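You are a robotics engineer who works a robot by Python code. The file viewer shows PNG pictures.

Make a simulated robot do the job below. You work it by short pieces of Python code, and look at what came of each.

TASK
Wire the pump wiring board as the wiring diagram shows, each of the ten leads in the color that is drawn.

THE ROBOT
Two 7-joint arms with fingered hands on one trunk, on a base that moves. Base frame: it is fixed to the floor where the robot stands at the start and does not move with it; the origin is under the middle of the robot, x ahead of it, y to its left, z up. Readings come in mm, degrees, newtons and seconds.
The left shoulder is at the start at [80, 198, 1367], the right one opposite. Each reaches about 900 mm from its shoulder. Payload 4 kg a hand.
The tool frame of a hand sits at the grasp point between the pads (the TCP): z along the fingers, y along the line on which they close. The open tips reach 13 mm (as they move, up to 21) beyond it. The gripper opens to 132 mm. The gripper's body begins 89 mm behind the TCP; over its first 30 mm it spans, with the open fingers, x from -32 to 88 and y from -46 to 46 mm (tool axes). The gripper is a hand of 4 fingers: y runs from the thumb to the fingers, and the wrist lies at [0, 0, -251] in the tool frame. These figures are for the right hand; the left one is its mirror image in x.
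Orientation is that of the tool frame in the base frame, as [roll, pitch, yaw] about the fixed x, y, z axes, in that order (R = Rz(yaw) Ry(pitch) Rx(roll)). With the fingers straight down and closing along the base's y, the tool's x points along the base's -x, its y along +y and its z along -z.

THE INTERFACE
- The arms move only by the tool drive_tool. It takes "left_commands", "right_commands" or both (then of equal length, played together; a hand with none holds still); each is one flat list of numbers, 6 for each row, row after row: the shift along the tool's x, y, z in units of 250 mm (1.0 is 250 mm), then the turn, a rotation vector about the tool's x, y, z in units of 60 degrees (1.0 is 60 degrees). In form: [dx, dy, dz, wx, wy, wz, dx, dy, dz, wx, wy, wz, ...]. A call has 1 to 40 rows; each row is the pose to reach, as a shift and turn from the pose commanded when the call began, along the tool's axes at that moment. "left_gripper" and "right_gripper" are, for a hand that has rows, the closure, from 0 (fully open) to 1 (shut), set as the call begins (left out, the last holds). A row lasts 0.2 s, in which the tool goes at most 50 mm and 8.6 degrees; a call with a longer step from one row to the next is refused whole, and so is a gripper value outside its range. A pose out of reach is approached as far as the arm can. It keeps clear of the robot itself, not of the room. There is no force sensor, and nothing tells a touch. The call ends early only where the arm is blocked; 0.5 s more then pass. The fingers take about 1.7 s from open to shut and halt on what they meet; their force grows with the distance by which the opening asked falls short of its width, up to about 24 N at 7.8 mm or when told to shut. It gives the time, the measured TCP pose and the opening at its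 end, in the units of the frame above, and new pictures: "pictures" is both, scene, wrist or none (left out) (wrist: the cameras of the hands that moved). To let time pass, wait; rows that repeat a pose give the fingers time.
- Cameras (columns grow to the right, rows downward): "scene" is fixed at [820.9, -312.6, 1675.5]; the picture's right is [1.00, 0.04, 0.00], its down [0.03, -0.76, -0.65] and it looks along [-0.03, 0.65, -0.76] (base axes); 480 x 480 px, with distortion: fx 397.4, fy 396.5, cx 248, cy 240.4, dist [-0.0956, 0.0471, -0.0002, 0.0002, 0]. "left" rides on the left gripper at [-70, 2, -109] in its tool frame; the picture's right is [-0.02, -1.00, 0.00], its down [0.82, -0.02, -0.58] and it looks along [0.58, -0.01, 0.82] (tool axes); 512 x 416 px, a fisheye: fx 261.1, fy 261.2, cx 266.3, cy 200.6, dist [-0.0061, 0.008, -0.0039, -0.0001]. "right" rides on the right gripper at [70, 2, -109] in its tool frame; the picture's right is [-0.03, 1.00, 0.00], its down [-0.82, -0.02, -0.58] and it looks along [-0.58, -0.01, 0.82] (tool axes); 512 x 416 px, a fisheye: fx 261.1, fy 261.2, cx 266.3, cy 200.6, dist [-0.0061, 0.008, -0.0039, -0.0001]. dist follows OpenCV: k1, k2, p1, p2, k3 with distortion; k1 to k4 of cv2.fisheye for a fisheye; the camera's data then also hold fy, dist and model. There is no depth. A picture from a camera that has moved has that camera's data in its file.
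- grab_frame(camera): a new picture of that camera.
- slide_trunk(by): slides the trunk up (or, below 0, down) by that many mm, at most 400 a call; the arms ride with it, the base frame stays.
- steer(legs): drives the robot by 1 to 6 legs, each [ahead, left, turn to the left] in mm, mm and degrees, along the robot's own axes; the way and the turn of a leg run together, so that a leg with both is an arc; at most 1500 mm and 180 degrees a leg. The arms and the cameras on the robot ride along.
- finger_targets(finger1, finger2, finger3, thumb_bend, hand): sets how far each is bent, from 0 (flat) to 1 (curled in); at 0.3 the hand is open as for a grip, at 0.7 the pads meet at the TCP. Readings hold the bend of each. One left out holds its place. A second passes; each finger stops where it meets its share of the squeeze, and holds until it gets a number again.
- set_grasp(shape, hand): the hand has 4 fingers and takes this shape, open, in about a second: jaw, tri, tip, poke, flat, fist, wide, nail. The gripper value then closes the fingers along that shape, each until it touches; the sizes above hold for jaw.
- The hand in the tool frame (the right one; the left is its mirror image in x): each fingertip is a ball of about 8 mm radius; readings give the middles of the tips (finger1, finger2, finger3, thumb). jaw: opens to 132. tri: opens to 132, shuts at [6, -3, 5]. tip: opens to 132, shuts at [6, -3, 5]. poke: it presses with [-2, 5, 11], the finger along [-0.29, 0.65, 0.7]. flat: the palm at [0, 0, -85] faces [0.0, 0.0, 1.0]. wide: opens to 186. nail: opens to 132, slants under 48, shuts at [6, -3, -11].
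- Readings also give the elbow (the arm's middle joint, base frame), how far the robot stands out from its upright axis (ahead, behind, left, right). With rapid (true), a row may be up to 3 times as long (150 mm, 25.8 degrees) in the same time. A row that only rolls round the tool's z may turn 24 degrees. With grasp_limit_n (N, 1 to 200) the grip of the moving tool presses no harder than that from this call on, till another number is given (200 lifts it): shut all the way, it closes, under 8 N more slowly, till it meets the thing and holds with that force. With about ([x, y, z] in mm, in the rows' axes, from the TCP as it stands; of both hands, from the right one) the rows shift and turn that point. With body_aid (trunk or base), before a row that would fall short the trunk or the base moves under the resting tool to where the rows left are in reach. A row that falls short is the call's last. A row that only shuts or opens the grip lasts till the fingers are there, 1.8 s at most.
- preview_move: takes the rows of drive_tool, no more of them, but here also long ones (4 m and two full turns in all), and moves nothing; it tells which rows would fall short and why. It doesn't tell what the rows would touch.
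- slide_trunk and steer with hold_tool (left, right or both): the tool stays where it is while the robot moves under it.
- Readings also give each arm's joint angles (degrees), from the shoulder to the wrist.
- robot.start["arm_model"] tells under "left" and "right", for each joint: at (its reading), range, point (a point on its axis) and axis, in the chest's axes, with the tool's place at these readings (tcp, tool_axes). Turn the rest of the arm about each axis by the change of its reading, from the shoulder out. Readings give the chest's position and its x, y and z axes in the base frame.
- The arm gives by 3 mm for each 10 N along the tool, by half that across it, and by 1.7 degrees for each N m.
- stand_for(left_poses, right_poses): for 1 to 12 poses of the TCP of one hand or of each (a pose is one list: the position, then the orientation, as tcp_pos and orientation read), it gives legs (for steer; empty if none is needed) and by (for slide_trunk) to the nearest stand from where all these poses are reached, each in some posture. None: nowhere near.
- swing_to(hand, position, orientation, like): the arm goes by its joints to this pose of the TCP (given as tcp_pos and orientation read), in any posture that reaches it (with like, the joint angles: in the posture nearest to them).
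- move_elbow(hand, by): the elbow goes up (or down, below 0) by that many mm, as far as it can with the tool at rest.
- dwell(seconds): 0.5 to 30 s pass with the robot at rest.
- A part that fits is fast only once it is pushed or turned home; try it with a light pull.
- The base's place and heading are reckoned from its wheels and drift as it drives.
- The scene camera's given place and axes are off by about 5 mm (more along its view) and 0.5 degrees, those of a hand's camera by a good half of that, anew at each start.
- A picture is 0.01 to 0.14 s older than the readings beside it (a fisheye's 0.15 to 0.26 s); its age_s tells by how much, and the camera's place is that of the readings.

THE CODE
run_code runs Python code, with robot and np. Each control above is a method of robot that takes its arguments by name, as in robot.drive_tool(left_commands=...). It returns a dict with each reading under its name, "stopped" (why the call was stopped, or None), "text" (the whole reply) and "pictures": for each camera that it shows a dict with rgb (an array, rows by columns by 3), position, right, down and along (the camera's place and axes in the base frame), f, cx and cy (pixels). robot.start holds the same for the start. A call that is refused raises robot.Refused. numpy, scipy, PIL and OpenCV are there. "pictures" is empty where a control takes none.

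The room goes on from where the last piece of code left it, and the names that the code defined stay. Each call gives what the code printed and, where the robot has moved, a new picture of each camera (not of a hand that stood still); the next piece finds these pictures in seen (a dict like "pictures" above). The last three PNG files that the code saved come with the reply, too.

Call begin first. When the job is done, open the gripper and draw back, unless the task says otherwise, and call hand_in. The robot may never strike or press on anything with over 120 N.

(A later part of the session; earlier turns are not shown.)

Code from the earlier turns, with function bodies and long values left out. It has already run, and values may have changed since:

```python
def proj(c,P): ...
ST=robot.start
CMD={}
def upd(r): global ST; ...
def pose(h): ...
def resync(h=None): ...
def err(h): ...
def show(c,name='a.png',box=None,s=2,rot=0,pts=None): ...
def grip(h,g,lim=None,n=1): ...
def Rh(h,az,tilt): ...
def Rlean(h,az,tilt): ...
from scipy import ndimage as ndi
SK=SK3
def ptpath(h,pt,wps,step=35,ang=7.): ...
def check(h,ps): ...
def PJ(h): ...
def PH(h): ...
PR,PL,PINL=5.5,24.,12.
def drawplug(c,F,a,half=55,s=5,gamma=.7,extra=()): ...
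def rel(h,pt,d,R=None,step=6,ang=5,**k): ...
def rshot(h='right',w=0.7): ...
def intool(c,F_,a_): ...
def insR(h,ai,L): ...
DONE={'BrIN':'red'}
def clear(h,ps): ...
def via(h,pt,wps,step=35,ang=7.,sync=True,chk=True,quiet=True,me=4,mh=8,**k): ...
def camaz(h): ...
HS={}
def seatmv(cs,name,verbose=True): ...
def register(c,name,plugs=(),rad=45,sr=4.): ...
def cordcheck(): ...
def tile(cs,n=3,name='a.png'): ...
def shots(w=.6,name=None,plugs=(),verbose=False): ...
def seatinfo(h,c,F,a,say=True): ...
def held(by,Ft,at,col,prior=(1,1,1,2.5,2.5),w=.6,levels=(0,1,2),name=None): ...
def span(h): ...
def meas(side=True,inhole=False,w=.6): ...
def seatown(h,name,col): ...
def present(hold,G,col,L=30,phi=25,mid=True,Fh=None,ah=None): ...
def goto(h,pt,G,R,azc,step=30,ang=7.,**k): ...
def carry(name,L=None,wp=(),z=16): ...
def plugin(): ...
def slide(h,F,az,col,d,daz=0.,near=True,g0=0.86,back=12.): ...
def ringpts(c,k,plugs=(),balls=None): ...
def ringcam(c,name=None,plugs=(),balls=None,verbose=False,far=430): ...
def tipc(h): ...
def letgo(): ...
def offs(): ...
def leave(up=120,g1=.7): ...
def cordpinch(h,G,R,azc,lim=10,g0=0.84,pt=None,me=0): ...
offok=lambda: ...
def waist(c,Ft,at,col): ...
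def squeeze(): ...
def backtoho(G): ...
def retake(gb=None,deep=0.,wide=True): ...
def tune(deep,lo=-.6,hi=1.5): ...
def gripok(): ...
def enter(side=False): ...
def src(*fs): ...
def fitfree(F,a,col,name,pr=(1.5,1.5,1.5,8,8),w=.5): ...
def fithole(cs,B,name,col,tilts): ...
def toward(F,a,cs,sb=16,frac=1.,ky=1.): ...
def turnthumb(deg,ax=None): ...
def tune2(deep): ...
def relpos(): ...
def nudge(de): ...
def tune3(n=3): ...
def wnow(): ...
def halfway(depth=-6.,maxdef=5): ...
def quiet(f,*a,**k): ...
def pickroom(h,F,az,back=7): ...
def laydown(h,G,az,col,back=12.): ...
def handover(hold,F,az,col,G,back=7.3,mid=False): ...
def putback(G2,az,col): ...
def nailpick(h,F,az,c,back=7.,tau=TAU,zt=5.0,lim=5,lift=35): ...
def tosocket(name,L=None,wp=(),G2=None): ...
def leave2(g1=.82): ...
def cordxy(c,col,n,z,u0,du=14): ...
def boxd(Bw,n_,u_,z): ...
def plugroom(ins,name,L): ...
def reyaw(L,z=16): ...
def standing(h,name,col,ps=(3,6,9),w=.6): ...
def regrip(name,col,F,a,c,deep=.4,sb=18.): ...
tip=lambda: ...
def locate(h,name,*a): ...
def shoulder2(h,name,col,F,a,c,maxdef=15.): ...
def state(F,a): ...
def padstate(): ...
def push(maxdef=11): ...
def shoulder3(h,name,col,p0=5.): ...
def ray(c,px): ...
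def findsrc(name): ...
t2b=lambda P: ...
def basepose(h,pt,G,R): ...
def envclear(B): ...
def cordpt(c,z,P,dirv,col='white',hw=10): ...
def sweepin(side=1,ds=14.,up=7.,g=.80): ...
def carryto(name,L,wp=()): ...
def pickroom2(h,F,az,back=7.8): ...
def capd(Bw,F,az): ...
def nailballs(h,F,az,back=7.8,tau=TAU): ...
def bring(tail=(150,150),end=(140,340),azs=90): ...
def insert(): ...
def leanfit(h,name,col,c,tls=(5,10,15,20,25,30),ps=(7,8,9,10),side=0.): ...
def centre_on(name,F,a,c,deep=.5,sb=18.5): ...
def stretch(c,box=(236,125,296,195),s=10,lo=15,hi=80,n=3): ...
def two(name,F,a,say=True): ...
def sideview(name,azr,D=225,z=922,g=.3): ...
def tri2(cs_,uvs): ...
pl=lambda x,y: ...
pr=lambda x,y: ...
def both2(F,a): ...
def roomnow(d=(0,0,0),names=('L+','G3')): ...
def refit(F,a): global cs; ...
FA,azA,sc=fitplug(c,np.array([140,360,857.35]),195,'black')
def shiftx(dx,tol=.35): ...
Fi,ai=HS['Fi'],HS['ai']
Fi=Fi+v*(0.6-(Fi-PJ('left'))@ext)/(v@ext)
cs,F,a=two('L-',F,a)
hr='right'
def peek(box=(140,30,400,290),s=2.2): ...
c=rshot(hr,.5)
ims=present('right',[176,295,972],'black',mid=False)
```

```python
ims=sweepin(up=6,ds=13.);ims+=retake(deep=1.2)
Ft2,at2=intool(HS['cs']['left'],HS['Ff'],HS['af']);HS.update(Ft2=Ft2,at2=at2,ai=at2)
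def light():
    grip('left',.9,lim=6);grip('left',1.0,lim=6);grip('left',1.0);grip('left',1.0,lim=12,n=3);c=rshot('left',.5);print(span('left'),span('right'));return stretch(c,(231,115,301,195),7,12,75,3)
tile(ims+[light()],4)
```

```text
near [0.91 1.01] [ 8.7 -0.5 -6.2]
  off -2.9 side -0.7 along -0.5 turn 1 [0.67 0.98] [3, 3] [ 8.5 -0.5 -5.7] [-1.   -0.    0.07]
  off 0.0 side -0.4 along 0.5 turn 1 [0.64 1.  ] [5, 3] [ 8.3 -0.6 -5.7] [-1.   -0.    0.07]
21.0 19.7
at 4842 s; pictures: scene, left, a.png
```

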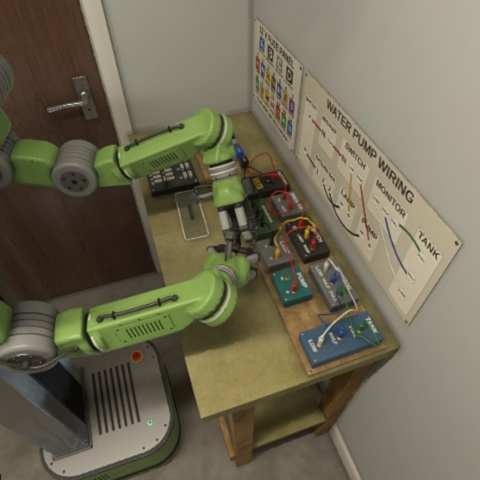

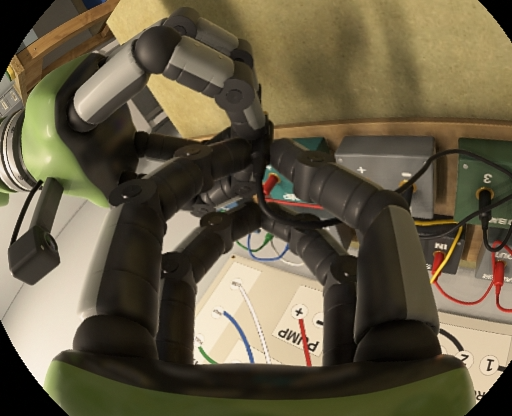

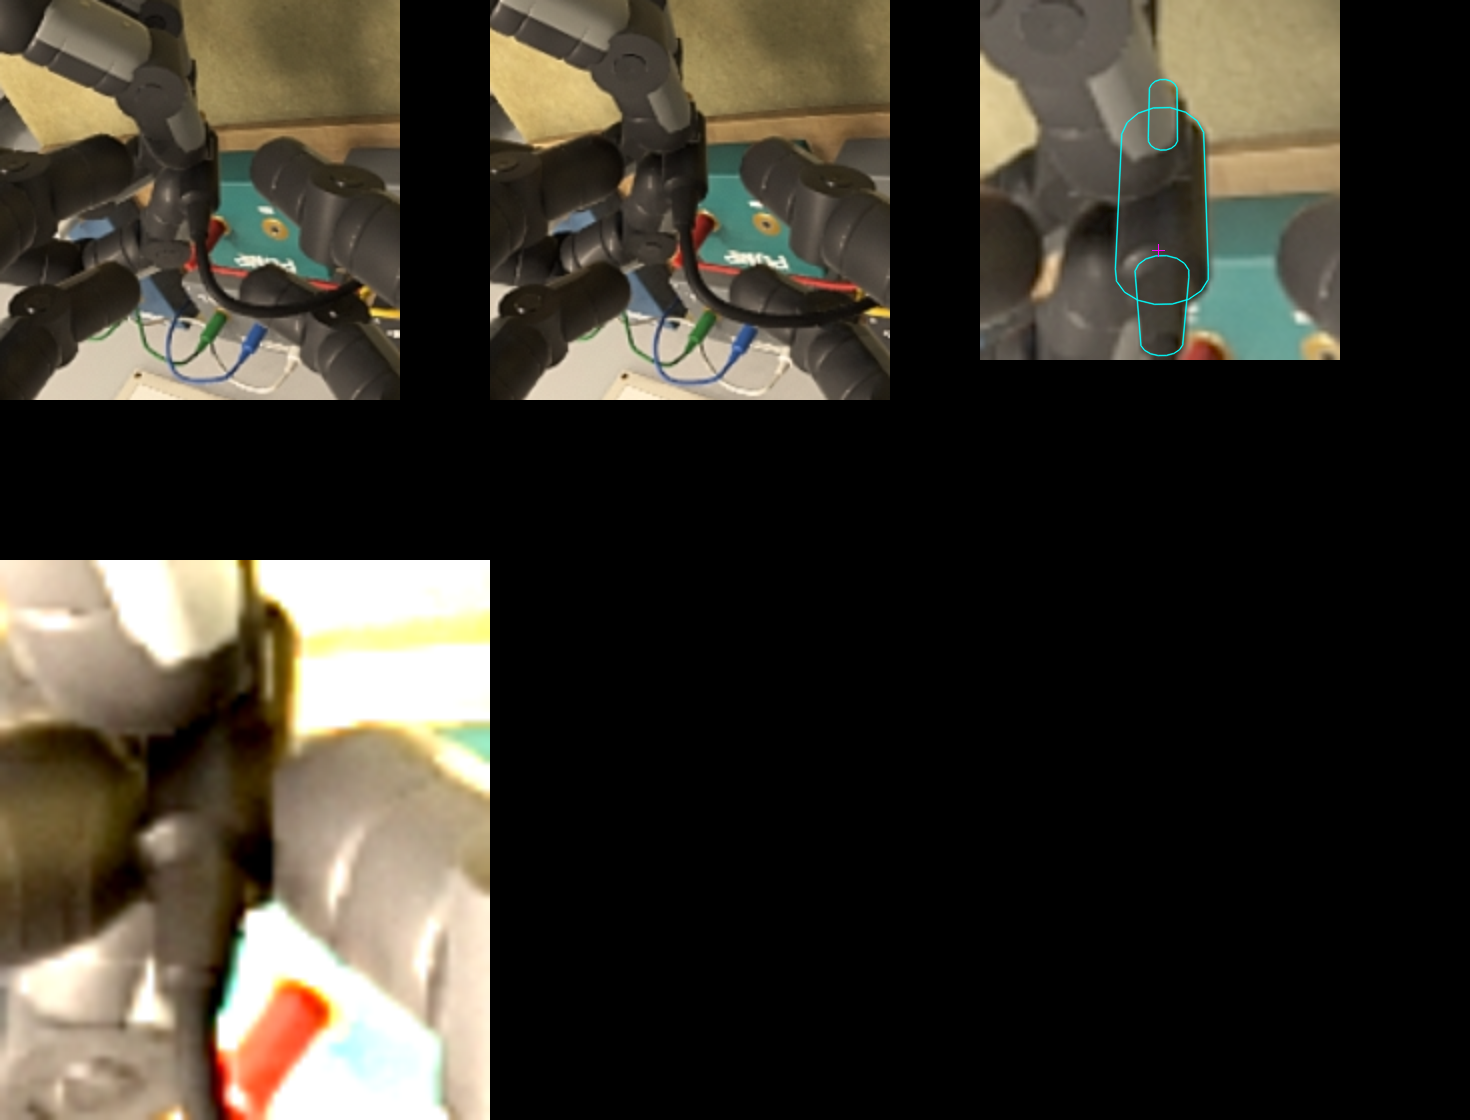

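```python
ims=letgo();c=rshot('left',.5);tile(ims+[stretch(c,(231,115,301,195),6,12,75,2)],4);print(span('left'))
```

```text
STOPPED: stopped in row 2 (right hand): the arm was blocked (arm near the robot's body); the commanded pose is now the measured one
!! short right [171.25 288.24 952.8 ] [ 18.39  33.37 -15.06] [ 0.   -0.4   0.01] [7.1, -42.6, 72.9, 69.7, 78.1, -92.2, 49.1]
["right joints allow a turn about the tool's z of: [20.0, -230.0]", "stopped in row 2 (right hand): the arm was blocked (arm near the robot's body); the commanded pose is now the measured one"]
Traceback (most recent call last):
  File "code472", line 1, in <module>
    ims=letgo();c=rshot('left',.5);tile(ims+[stretch(c,(231,115,301,195),6,12,75,2)],4);print(span('left'))
  File "code202", line 13, in letgo
    grip(hold,0.80,lim=200);s1=span(ins);rel(hold,PH(hold),-CMD[hold][1][:,2]*45+af*12,step=10)
                                         ~~~^^^^^^^^^^^^^^^^^^^^^^^^^^^^^^^^^^^^^^^^^^^^^^^^^^^
  File "code42", line 4, in rel
    P0,R0=CMD[h];return run(h,ptpath(h,pt,[(P0+R0@pt+np.array(d,float),R)],step,ang),quiet=True,**k)
                        ~~~^^^^^^^^^^^^^^^^^^^^^^^^^^^^^^^^^^^^^^^^^^^^^^^^^^^^^^^^^^^^^^^^^^^^^^^^^
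  File "code12", line 15, in run
    print('!! short',h,pose(h)[0],e,a,ST[h+'_joint angles']);print([l for l in r['text'].split('\n') if not l.startswith(('left_','right_','chest','time','trunk t','robot x','stands'))]);resync(h);raise Short()
                                                                                                                                                                                                     ^^^^^^^^^^^^^
Short
at 4845 s; pictures: scene, right
```

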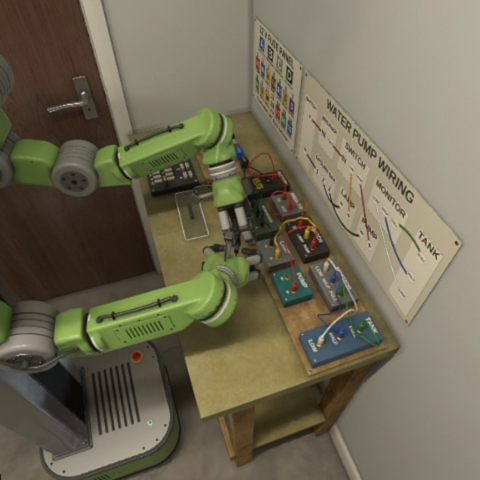

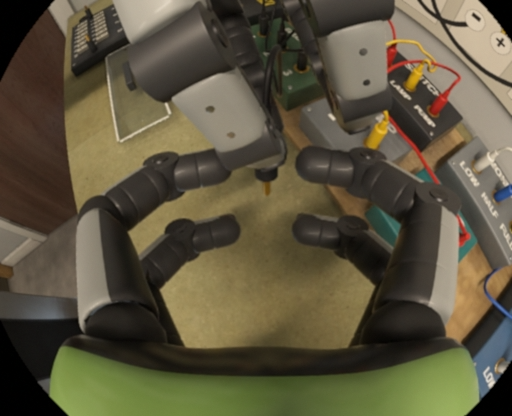

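```python
resync();print(span('left'),ST['right_elbow'] if 'right_elbow' in ST else [k for k in ST if 'elbow' in k],ST['right_joint angles'])
hold='right';af=HS['af'];P0,R0=CMD[hold];print(af,R0[:,2])
for nm,d in(('back',-R0[:,2]*45+af*12),('back-down',-R0[:,2]*35+af*25),('down',af*30),('-u',np.array([0,-40,-12.]))):
    ps=ptpath(hold,PH(hold),[(P0+R0@PH(hold)+d,None)],10,7);print(nm,check(hold,ps),clear(hold,ps[-1:]))
```

```text
21.200000000000003 [441.6, -35.4, 1079.4] [7.1, -42.6, 72.9, 69.7, 78.1, -92.2, 49.1]
[-0.25 -0.44 -0.86] [ 0.41  0.71 -0.57]
back True ((np.float64(93.94936510232084), 'box2'), np.float64(29.616755855239298))
back-down True ((np.float64(82.16829795560501), 'box2'), np.float64(35.202792631497594))
down True ((np.float64(57.84364112216919), 'box2'), np.float64(31.08307357374393))
-u True ((np.float64(59.454212667768786), 'box2'), np.float64(30.924623524676903))
at 4845 s; pictures: scene
```

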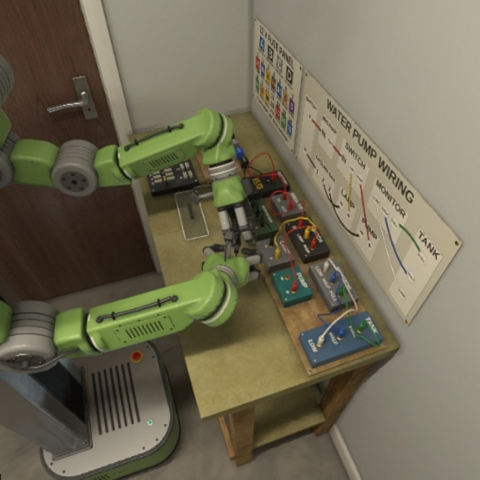

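```python
rel(hold,PH(hold),af*12-R0[:,2]*6,step=5);rel(hold,PH(hold),-R0[:,2]*38,step=10)
cs,F,a,sc=held('left',HS['Ft2']*[1,0,1],HS['at2'],'black',(1.5,1.5,1.5,4,4));Fi,ai=seatinfo('left',cs['left'],F,a);HS.update(Fi=Fi,ai=ai);print(sc,[k['reg'][1] for k in cs.values()])
tile([drawplug(cs[k],F,a,half=45,s=4) for k in('left','right')]+[stretch(cs['left'],(231,115,301,195),6,12,75,2)],4)
```

```text
STOPPED: stopped in row 3 (right hand): the arm was blocked (arm near the robot's body); the commanded pose is now the measured one
!! short right [171.48 286.42 950.8 ] [5.75 7.73 4.91] [0. 0. 0.] [7.6, -42.7, 72.8, 69.7, 78.5, -92.5, 48.6]
["right joints allow a turn about the tool's z of: [0.0, -230.0]", "stopped in row 3 (right hand): the arm was blocked (arm near the robot's body); the commanded pose is now the measured one"]
Traceback (most recent call last):
  File "code474", line 1, in <module>
    rel(hold,PH(hold),af*12-R0[:,2]*6,step=5);rel(hold,PH(hold),-R0[:,2]*38,step=10)
    ~~~^^^^^^^^^^^^^^^^^^^^^^^^^^^^^^^^^^^^^^
  File "code42", line 4, in rel
    P0,R0=CMD[h];return run(h,ptpath(h,pt,[(P0+R0@pt+np.array(d,float),R)],step,ang),quiet=True,**k)
                        ~~~^^^^^^^^^^^^^^^^^^^^^^^^^^^^^^^^^^^^^^^^^^^^^^^^^^^^^^^^^^^^^^^^^^^^^^^^^
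  File "code12", line 15, in run
    print('!! short',h,pose(h)[0],e,a,ST[h+'_joint angles']);print([l for l in r['text'].split('\n') if not l.startswith(('left_','right_','chest','time','trunk t','robot x','stands'))]);resync(h);raise Short()
                                                                                                                                                                                                     ^^^^^^^^^^^^^
Short
at 4846 s; pictures: scene, right
```

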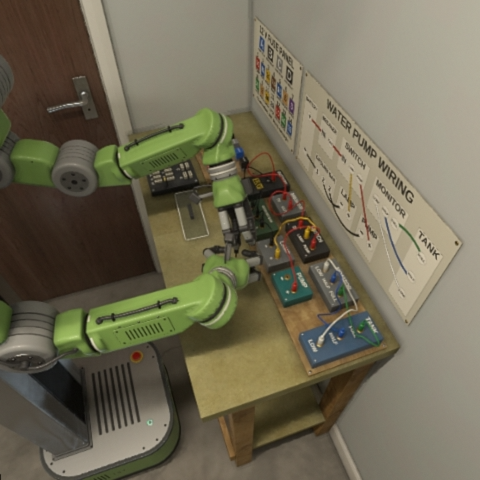

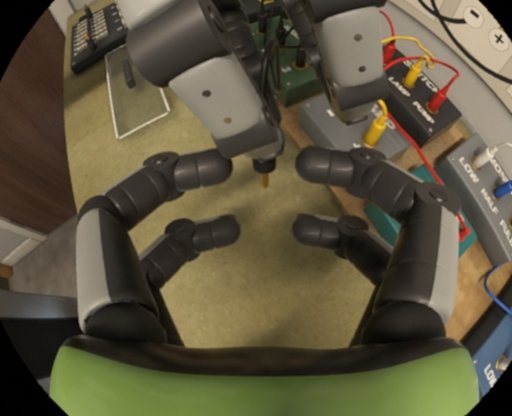

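```python
resync();rel('left',PJ('left'),-af*14+R0[:,2]*0,step=5);rel('left',PJ('left'),-af*14+R0[:,2]*22,step=7);print(span('left'))
r=robot.move_elbow(hand='right',by=80);upd(r);resync();print(r['stopped'],ST['right_elbow'],ST['right_joint angles'])
cs,F,a,sc=held('left',HS['Ft2']*[1,0,1],HS['at2'],'black',(1.5,1.5,1.5,4,4));Fi,ai=seatinfo('left',cs['left'],F,a);HS.update(Fi=Fi,ai=ai);print(sc,[k['reg'][1] for k in cs.values()])
tile([drawplug(cs[k],F,a,half=45,s=4) for k in('left','right')]+[stretch(cs['left'],(231,115,301,195),6,12,75,2)],4)
```

```text
21.700000000000003
None [442.3, -38.3, 1078.6] [7.7, -42.7, 72.8, 69.7, 78.5, -92.5, 48.6]
span 21.7 offset 0.9 from front 19.5 axis [-0.38  0.    0.92]
[0.93 0.71] [3, 5]
at 4851 s; pictures: scene, left, a.png
```

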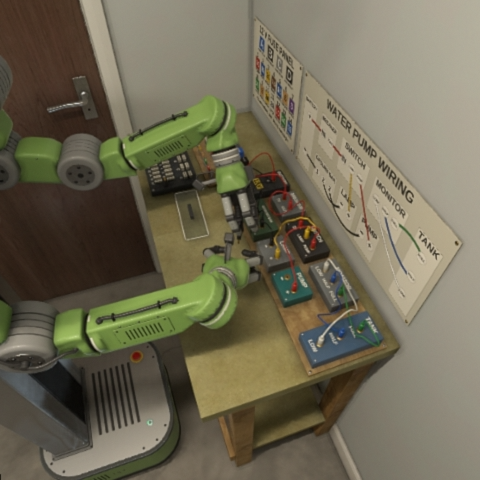

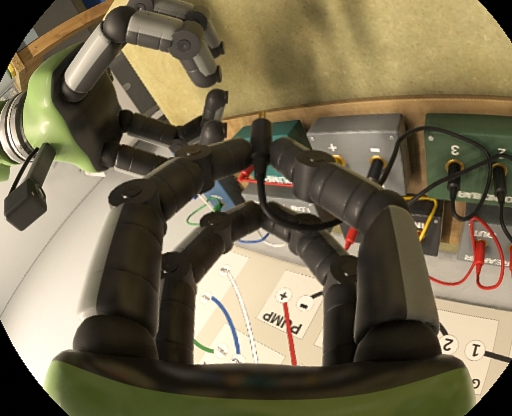

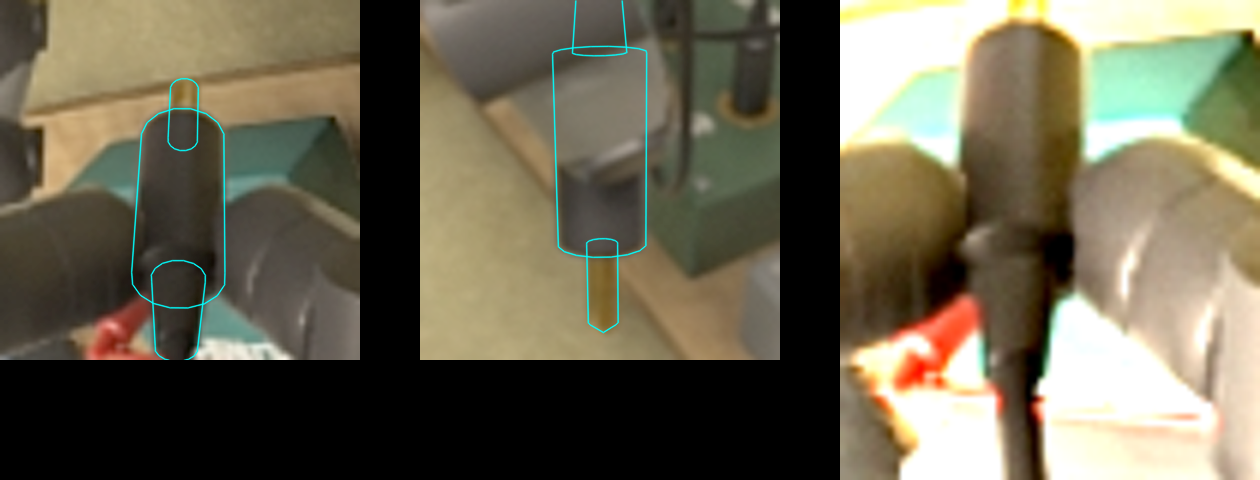

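```python
grip('left',1.0,lim=10);rel('left',PJ('left'),[5,75,10],step=12);print(span('left'))
P0,R0=pose(hold);G0=P0+R0@PH(hold);azc=camaz(hold);print(G0,azc,pose('left')[0])
via(hold,PH(hold),[(G0+[12,0,6],Rh(hold,azc,45)),(G0+[18,-10,15],Rh(hold,azc,30))],step=8,ang=4,mh=5);print(ST['right_elbow'],ST['right_joint angles'])
```

```text
22.0
[172.91 289.59 970.53] 60.18632549718695 [ 215.98  400.02 1012.8 ]
[496.2, -13.1, 1116.8] [-1.8, -33.8, 85.9, 58.2, 62.5, -113.6, 74.5]
at 4855 s; pictures: scene, right, left
```

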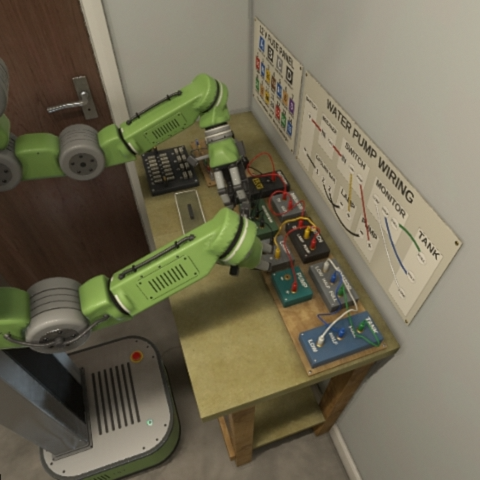

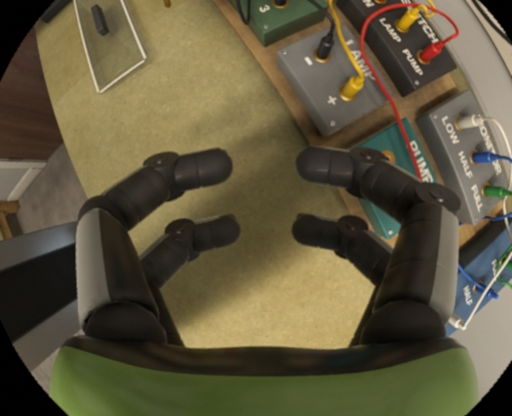

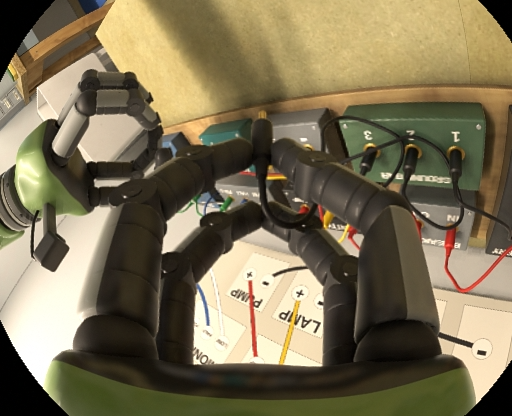

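```python
via(hold,PH(hold),[(np.array([185,220,1010.]),Rh(hold,60,8))],step=15,mh=5)
goto(hold,PJ(hold),np.array([160,80,1040.]),Rh(hold,200,-15),200)
for L in(-30,-20,-15,-10): print(L,plugroom('left','P-',L))
ins='left';Fi,ai=HS['Fi'],HS['ai'];S=SK['P-'];tipp=Fi+ai*PINL;Ri=insR(ins,ai,-18)
via(ins,tipp,[(np.array([222,320,975.]),Ri),(np.array([250,262,950.]),Ri)],step=12,ang=5,me=0);c1=rshot(ins,.5);print(span(ins))
tile([np.array(show(c1,None,(0,0,512,416),1.5))])
```

```text
-30 ((3.1, 'P+'), 140.3)
-20 ((7.2, 'P+'), 142.3)
-15 ((4.9, 'P+'), 143.7)
-10 ((2.8, 'P+'), 144.2)
22.0
at 4866 s; pictures: scene, right, left, a.png
```

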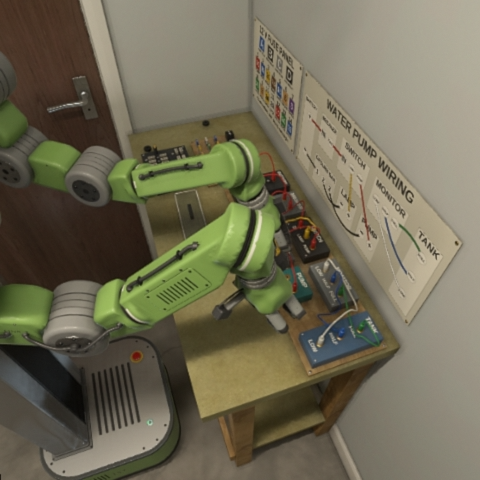

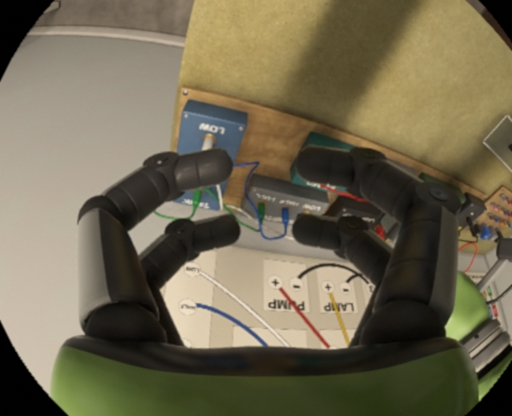

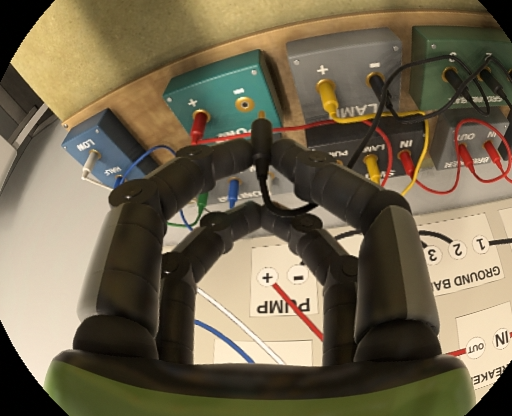

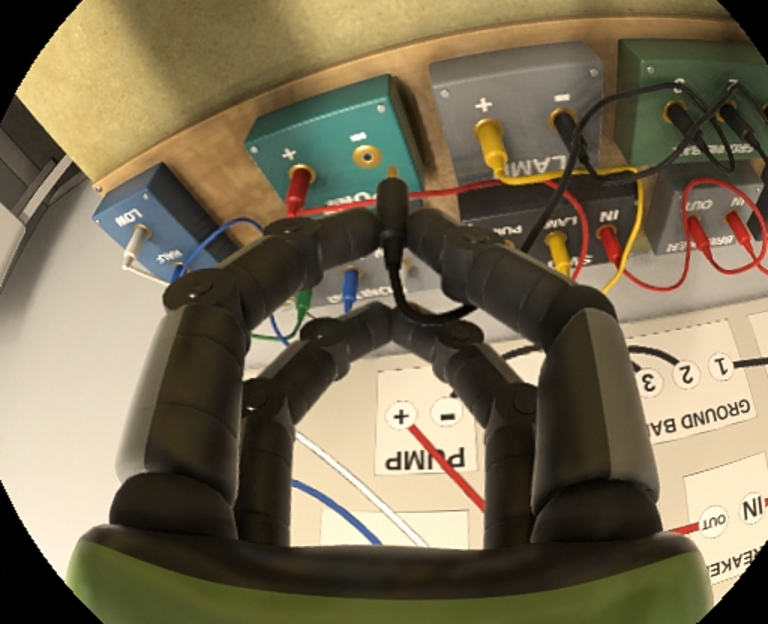

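```python
via(ins,tipp,[(np.array([252,236,935.]),Ri)],step=10,ang=5,me=0)
sideview('P-',228,z=925);cs,B=shots(.5,'P-',[]);cl,cr=cs['left'],cs['right']
# red cord: for points in the plane u=const, find where both pictures are red
def redness(c_,X):
    im=c_['rgb'].astype(float);m_=im[...,0]-(im[...,1]+im[...,2])/2;uv=proj(c_,X);return ndi.map_coordinates(ndi.gaussian_filter(m_,.7),[uv[:,1],uv[:,0]],order=1)
for u_ in(210,222,234,246,260,280):
    nn,zz=np.meshgrid(np.arange(270,325,1.),np.arange(893,950,1.));X=np.c_[nn.ravel(),np.full(nn.size,u_),zz.ravel()];v=np.minimum(redness(cl,X),redness(cr,X));i=np.argmax(v);print(u_,X[i],round(v[i]))
tile([np.array(show(cl,None,(130,40,400,250),2.6)),np.array(show(cr,None,(190,190,350,330),4))])
```

```text
[201. 140. 925.] ((np.float64(23.136599156936718), 'box2'), np.float64(38.50206755695022))
210 [291. 210. 949.] 26
222 [274. 222. 934.] 17
234 [309. 234. 942.] 56
246 [299. 246. 912.] 54
260 [311. 260. 905.] 54
280 [270. 280. 944.] 76
at 4875 s; pictures: scene, right, left, a.png
```

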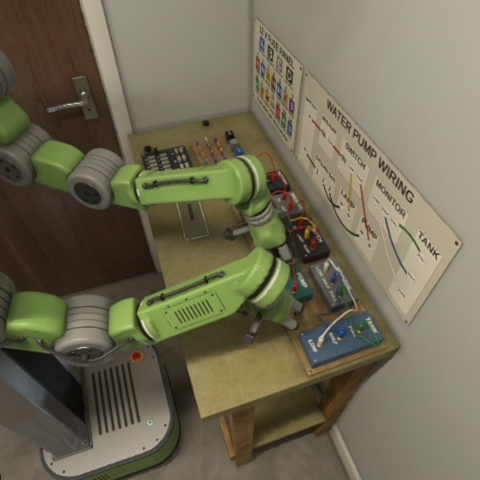

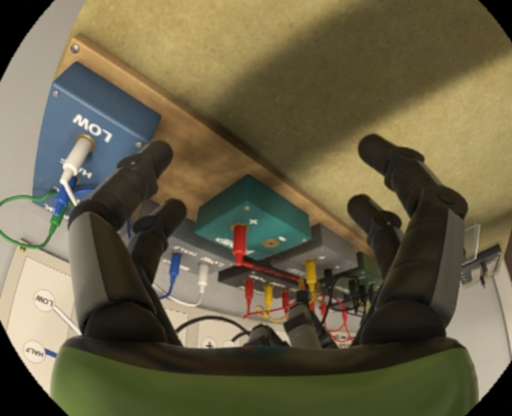

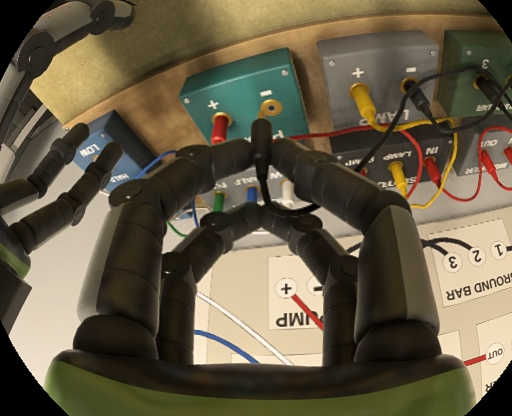

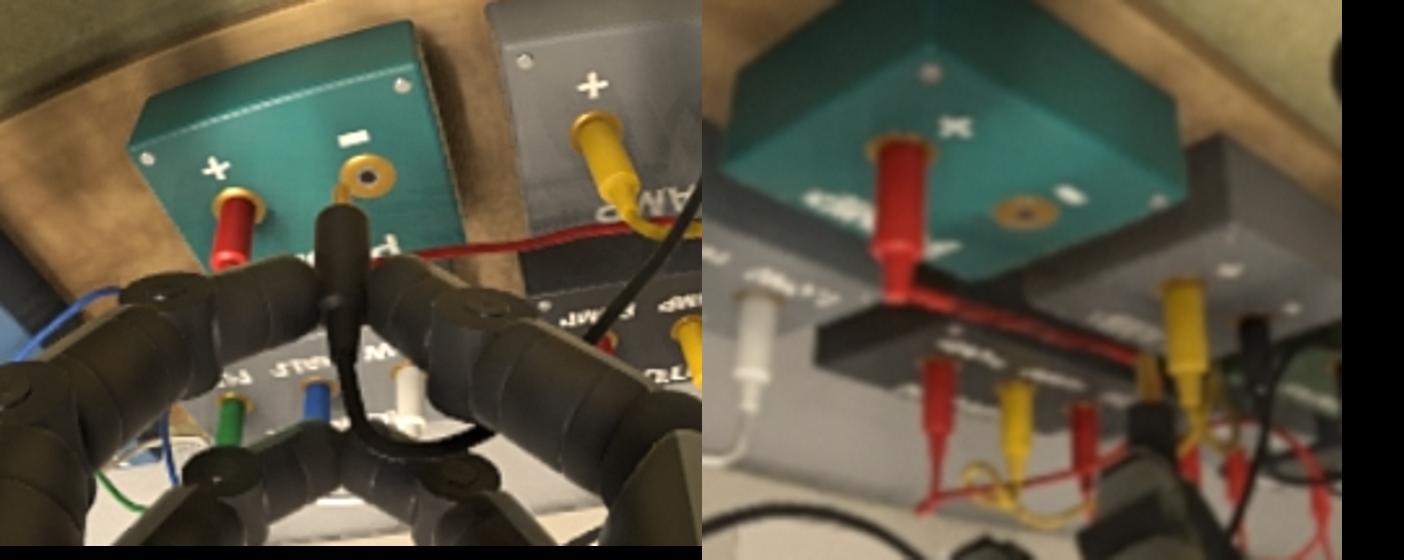

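```python
def rayd(c_,uv):
    d=np.array(ray(c_,np.array([uv],float))).reshape(-1)[-3:];return d/np.linalg.norm(d)
pl=lambda x,y:(130+x/2.6-.5,40+y/2.6-.5);pr=lambda x,y:(190+(x-702)/4-.5,190+y/4-.5)
nl=np.cross(rayd(cl,pl(385,261)),rayd(cl,pl(500,246)));nr=np.cross(rayd(cr,pr(915,296)),rayd(cr,pr(1130,356)))
for u_ in(194,215,234,260,290):
    X=np.linalg.solve(np.array([nl,nr,[0,1,0]]),np.array([nl@cl['position'],nr@cr['position'],u_]));print(X.round(1))
```

```text
[283. 194. 924.]
[289.1 215.  919.5]
[294.6 234.  915.5]
[302.2 260.  910. ]
[310.9 290.  903.7]
at 4875 s; pictures: none, as the robot has not moved
```

```python
via(ins,tipp,[(S+[-12,0,30],Ri),(S+[-2,0,20],Ri),(S+[0,0,15],Ri)],step=8,ang=5,me=0);HS.update(name='P-',Li=-18);meas(False)
h='left';cs,F,a=two('P-',HS['F'],HS['a'])
tile([drawplug(cs['left'],F,a,half=70,s=4,extra=[S]),drawplug(cs['right'],F,a,half=40,s=7,extra=[S]),stretch(cs['left'],(231,115,301,195),6,12,85,1)],3)
```

```text
tip [ 2.1  0.3 15.3]  tilt [-0.1 -1.6] err [1.  2.2 0.8] fit 0.83 n [11] span 22.0 offset 0.9 from front 19.5 axis [-0.38  0.03  0.92]
[ 2.   0.7 27.3] lean far -0.5 side 1.8 [0.95 0.55] pinch [ 2.7  0.8 46.8] err [0.9 2.1 0.8] span 22.0 offset 0.8 from front 19.5 axis [-0.38  0.03  0.92]
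at 4878 s; pictures: scene, left, a.png
```

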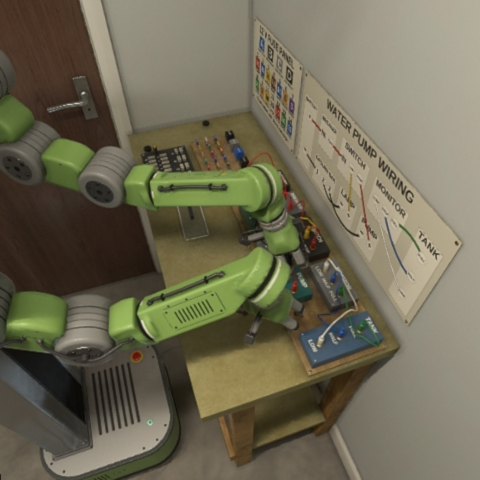

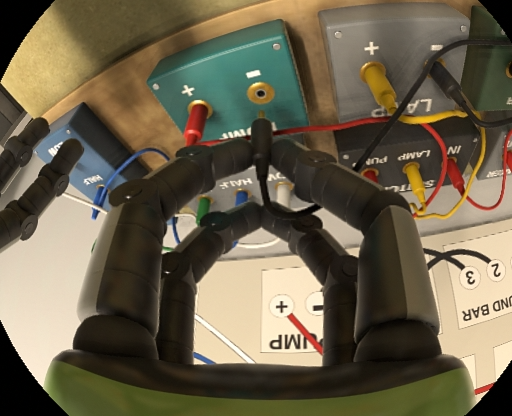

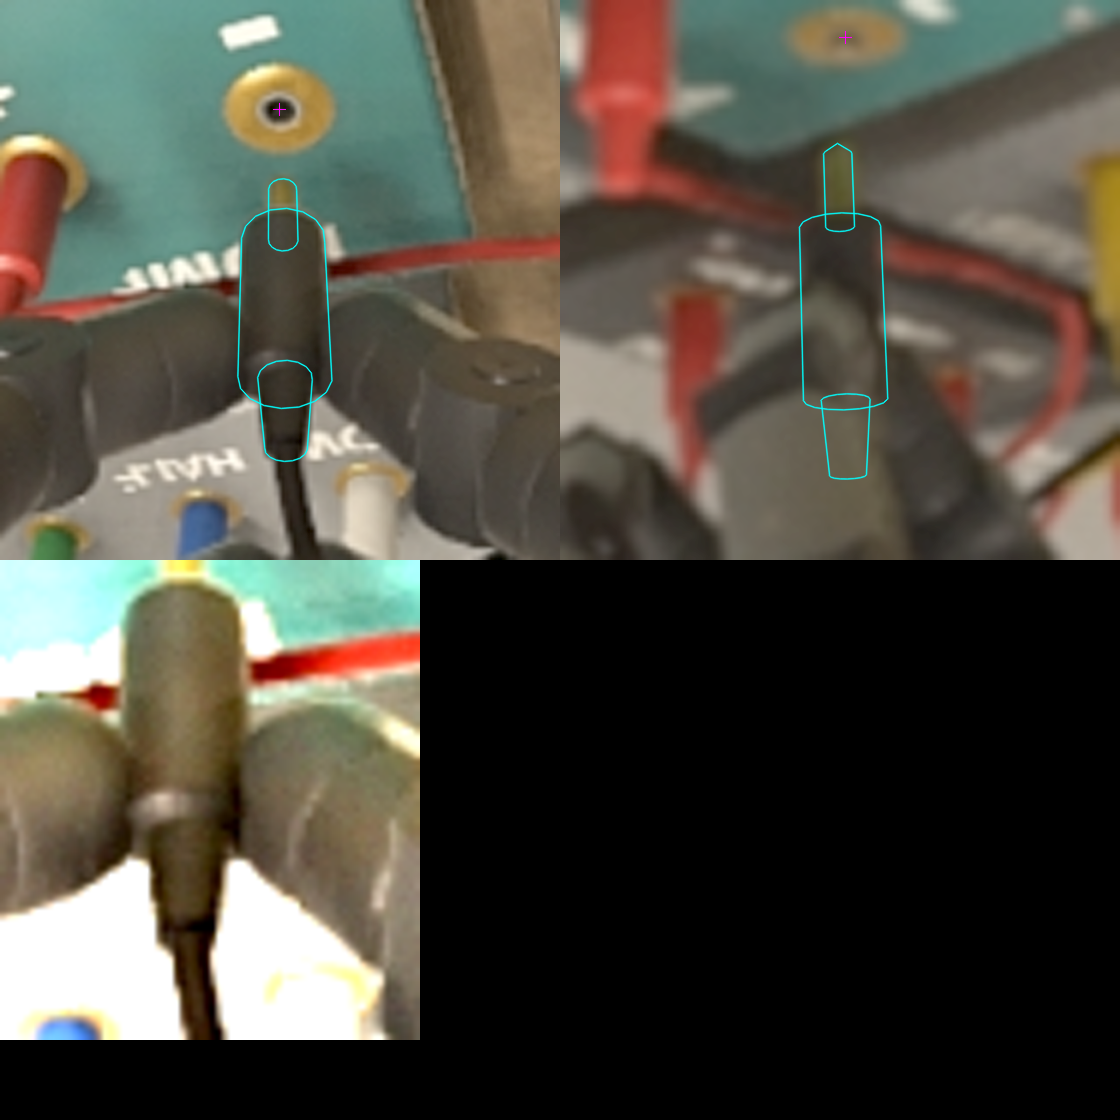

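```python
ims=quiet(enter,True);print(HS['good']);cs,F,a=two('P-',HS['F'],HS['a'])
if HS['good']:
  for it in range(5):
    Q=F-a*17;e=np.r_[(S-Q)[:2]*.4,-1.8];rel(h,PJ(h),e,step=1.,tol=20)
    cs,F,a=two('P-',F+[0,0,-1.2],a)
    if span(h)<18.5 or (F-S)[2]<6.3 or err(h)[0][2]>3.5: break
tile([drawplug(cs['left'],F,a,half=70,s=4,extra=[S]),drawplug(cs['right'],F,a,half=40,s=7,extra=[S]),stretch(cs['left'],(231,115,301,195),6,12,85,1)],3)
```

```text
tip [-0.6 0.6 5.1] ('own', array([-0.4, 0.5, 5.4])) tilt [-1.6 -0.3] err [1.2 1.6 1.3] 0.76 n [6, 5] 22.0 0.3 19.8
 tip [-1.7 0.4 1.3] ('own', array([-0.5, 0. , 1.3])) tilt [-4.4 0.4] err [1. 2.6 0.8] 0.74 n [9, 5] 22.0 -0.2 20.0
 tip [0. 0.7 1.4] ('own', array([-0.2, 0.4, 1.3])) tilt [-2.1 0.3] err [0.5 1.5 0.9] 0.74 n [8, 5] 22.0 -0.0 19.9
 tip [1. 0.5 0.2] ('own', array([ 1. , 0.1, -0.1])) tilt [-1.4 0.2] err [1.6 2.7 1.8] 0.76 n [6, 5] 22.0 0.4 19.7
 tip [ 0.1 0. -0.6] ('own', array([ 0.2, -0.3, -0.7])) tilt [-1.7 0.1] err [ 1.3 2.9 -0.1] 0.74 n [7, 5] 22.0 0.4 19.6
 tip [ 0.2 -0.1 -1.7] ('own', array([ 0.1, -0.3, -1.8])) tilt [-0.8 1.1] err [0.3 1.3 0.9] 0.74 n [6, 4] 22.0 0.5 19.6
 tip [-0. -0.1 -2.6] ('own', array([ 0.4, -0.3, -2.9])) tilt [-1.3 2.2] err [-0. 0.7 1.7] 0.76 n [7, 5] 22.0 0.5 19.3

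True
[ 0.2 -0.6  9.4] lean far 2.0 side -1.5 [0.82 0.71] pinch [ 1.1 -1.6 28.6] err [0.1 0.8 1.7] span 22.0 offset 0.5 from front 19.3 axis [-0.41 -0.    0.91]
[-0.2 -0.1  8.6] lean far 2.0 side -1.4 [0.83 0.74] pinch [ 0.3 -0.9 27.4] err [0.  1.7 2.5] span 20.7 offset 0.0 from front 18.8 axis [-0.41 -0.    0.91]
[-0.5 -0.   7.1] lean far 2.0 side -1.3 [0.85 0.81] pinch [ 0.1 -0.8 25.4] err [0.8 0.8 3.5] span 20.7 offset 0.2 from front 18.4 axis [-0.41  0.    0.91]
at 4894 s; pictures: scene, left, a.png
```

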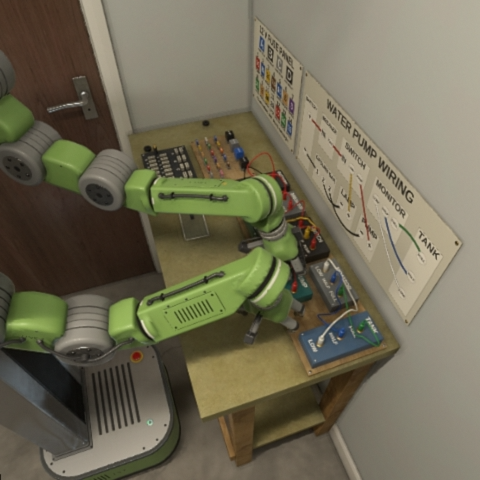

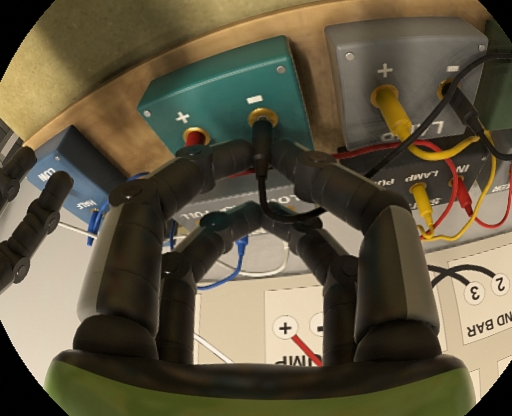

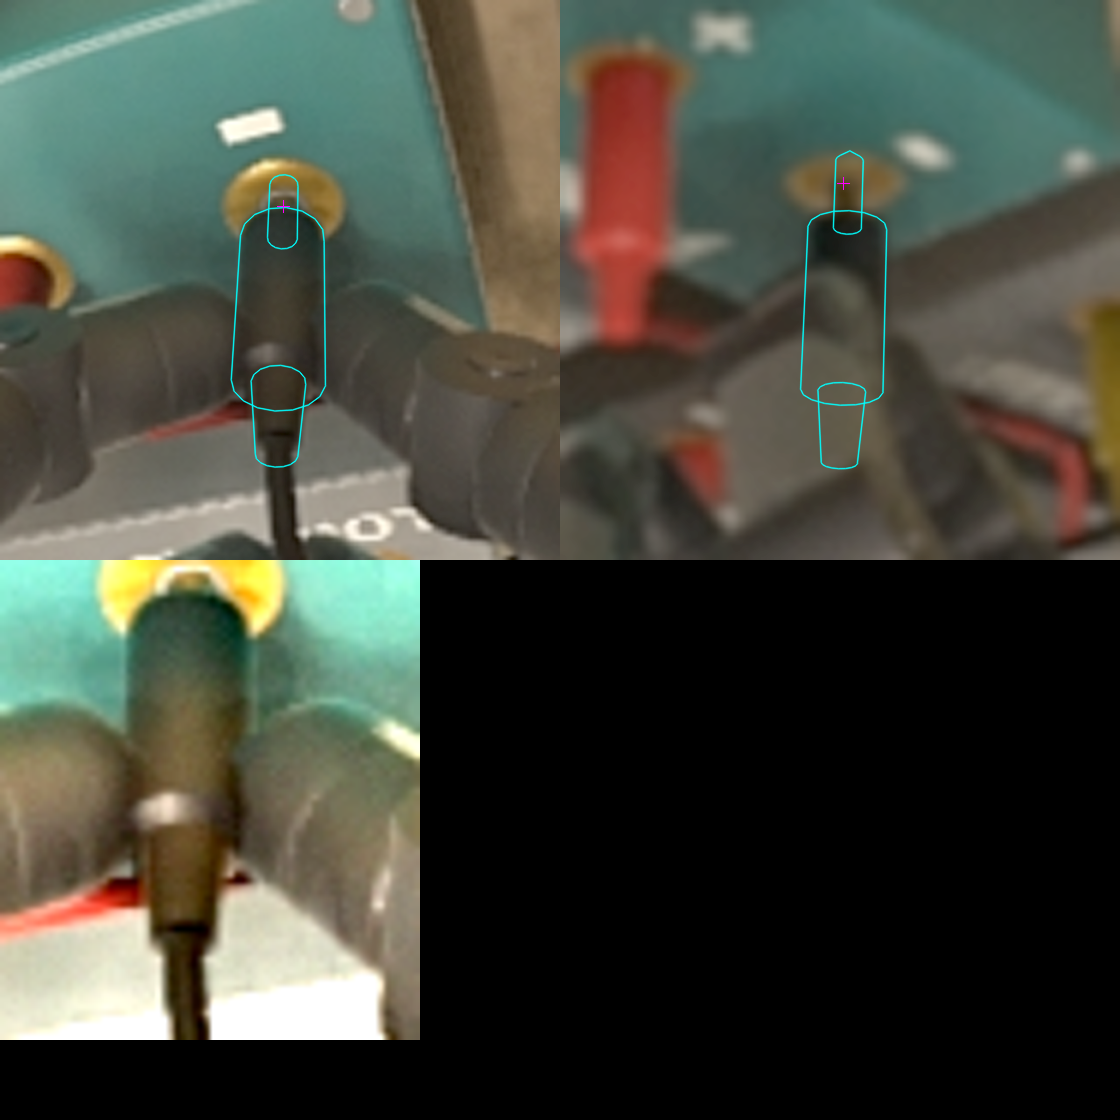

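```python
rel(h,PJ(h),[0,0,1.5],step=1.5,tol=20);grip(h,1.0,lim=24,n=2);meas(False,True,.5);ims=push();tile(ims,4);print(HS['proud'])
```

```text
tip [-0.3  0.2 -5.3]  tilt [-1.1  2.1] err [1.3 0.8 1.9] fit 0.66 n [9] span 18.7 offset 0.1 from front 18.7 axis [-0.4  -0.01  0.91]
 tip [-0.3  0.2 -5.3]  tilt [-1.4  1.6] err [-0.   2.3  3.7] fit 0.69 n [7] span 18.7 offset -0.1 from front 18.4 axis [-0.41  0.    0.91]
 tip [-0.1  0.1 -7. ]  tilt [-0.8  1.8] err [0.5 0.2 5.2] fit 0.69 n [7] span 18.7 offset -0.1 from front 19.2 axis [-0.4  -0.    0.92]
 tip [-0.1  0.1 -7.4]  tilt [-1.2  2.3] err [1.6 0.9 6.7] fit 0.69 n [6] span 18.7 offset -0.1 from front 18.8 axis [-0.41 -0.01  0.91]
 tip [-0.  0. -8.]  tilt [0.1 1.6] err [-0.8  0.   7.5] fit 0.71 n [7] span 18.7 offset -0.3 from front 18.4 axis [-0.38 -0.    0.92]
 tip [  0.1   0.3 -11.5]  tilt [0.4 1.6] err [0.2 0.4 8.2] fit 0.76 n [7] span 18.1 offset -0.3 from front 18.4 axis [-0.38 -0.    0.92]
 tip [ -0.    0.3 -12.6]  tilt [-0.5  1.8] err [-0.1 -0.2  8.1] fit 0.76 n [7] span 19.2 offset -0.1 from front 18.6 axis [-0.4  -0.    0.92]
P- proud -0.2 tilt [-0.5 -0.7] [1.02] 6
-0.1983420877845674
at 4907 s; pictures: scene, left, a.png
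```

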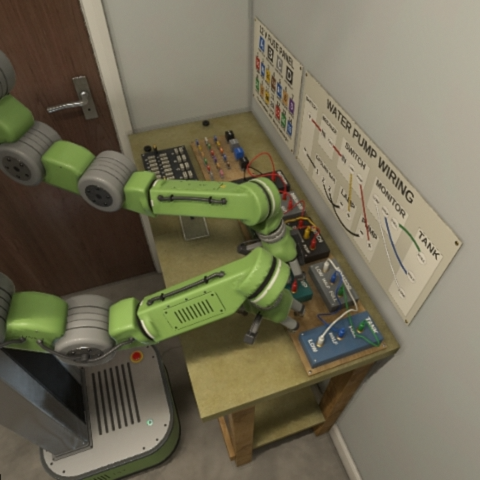

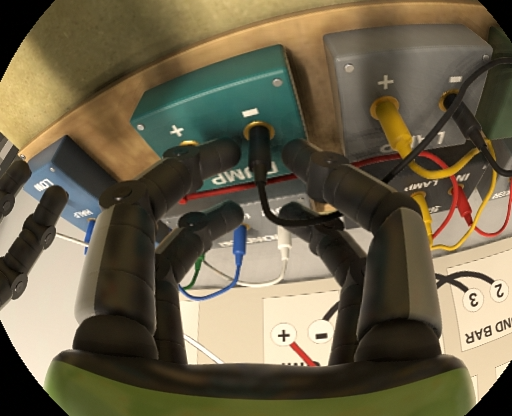

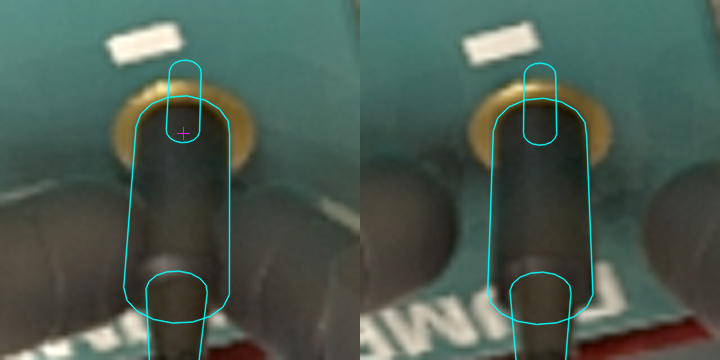

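```python
z=CMD[h][1][:,2];grip(h,.83,lim=200);rel(h,PJ(h),-z*25,step=6);c1=rshot(h,.5);rel(h,PJ(h),-z*25,step=6);c2=rshot(h,.5);rel(h,PJ(h),-z*30,step=8);grip(h,.6,lim=200);c3=rshot(h,.5)
tile([np.array(show(k,None,(0,0,512,416),1.1)) for k in(c1,c2,c3)],3);print(len(DONE));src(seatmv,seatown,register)
```

```text
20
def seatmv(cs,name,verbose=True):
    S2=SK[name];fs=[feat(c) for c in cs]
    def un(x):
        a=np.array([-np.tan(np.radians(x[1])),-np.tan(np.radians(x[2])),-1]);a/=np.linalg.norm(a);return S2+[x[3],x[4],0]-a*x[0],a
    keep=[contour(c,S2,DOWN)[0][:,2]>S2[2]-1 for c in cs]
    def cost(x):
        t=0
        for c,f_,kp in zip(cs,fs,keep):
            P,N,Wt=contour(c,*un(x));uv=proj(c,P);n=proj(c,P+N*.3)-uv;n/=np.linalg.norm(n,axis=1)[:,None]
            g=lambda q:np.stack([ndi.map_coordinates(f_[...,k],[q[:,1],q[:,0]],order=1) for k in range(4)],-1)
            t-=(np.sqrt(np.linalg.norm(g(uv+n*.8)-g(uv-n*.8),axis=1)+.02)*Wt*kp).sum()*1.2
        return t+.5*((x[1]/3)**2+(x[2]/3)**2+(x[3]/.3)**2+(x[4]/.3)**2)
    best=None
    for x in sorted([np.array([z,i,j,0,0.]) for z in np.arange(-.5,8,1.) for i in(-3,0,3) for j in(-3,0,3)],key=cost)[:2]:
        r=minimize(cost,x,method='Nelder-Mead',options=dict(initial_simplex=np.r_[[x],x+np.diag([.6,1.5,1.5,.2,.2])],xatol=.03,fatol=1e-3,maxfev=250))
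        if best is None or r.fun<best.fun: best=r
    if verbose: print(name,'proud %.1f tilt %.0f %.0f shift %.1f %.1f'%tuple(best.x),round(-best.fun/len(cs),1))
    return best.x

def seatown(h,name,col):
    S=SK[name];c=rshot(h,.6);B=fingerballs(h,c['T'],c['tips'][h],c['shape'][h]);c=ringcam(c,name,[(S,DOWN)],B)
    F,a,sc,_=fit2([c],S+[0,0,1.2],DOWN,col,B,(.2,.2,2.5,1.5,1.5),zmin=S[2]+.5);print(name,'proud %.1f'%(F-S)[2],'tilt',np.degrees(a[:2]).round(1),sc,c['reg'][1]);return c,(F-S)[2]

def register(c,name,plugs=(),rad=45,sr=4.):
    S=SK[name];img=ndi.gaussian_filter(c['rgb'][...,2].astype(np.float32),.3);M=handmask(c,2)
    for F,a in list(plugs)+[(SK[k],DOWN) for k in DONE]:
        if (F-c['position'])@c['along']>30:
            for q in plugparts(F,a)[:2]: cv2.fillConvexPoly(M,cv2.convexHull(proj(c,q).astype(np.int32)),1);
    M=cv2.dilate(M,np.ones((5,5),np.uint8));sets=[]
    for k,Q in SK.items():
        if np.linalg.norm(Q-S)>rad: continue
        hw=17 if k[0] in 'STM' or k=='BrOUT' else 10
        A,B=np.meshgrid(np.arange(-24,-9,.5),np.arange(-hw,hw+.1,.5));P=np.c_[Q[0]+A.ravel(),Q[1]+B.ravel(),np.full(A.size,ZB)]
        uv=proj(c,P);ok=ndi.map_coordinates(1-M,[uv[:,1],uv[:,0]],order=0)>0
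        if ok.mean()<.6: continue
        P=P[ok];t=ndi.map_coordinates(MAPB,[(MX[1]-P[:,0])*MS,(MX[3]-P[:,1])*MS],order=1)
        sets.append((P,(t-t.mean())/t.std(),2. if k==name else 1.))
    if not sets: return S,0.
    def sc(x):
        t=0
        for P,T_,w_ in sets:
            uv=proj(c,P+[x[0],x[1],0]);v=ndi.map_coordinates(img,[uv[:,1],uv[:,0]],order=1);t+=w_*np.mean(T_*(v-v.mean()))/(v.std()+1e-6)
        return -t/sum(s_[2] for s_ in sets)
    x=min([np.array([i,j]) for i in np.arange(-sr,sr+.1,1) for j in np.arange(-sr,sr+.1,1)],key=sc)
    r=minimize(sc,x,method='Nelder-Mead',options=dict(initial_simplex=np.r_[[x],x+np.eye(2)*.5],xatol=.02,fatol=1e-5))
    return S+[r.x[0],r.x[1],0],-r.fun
at 4914 s; pictures: scene, left, a.png
```

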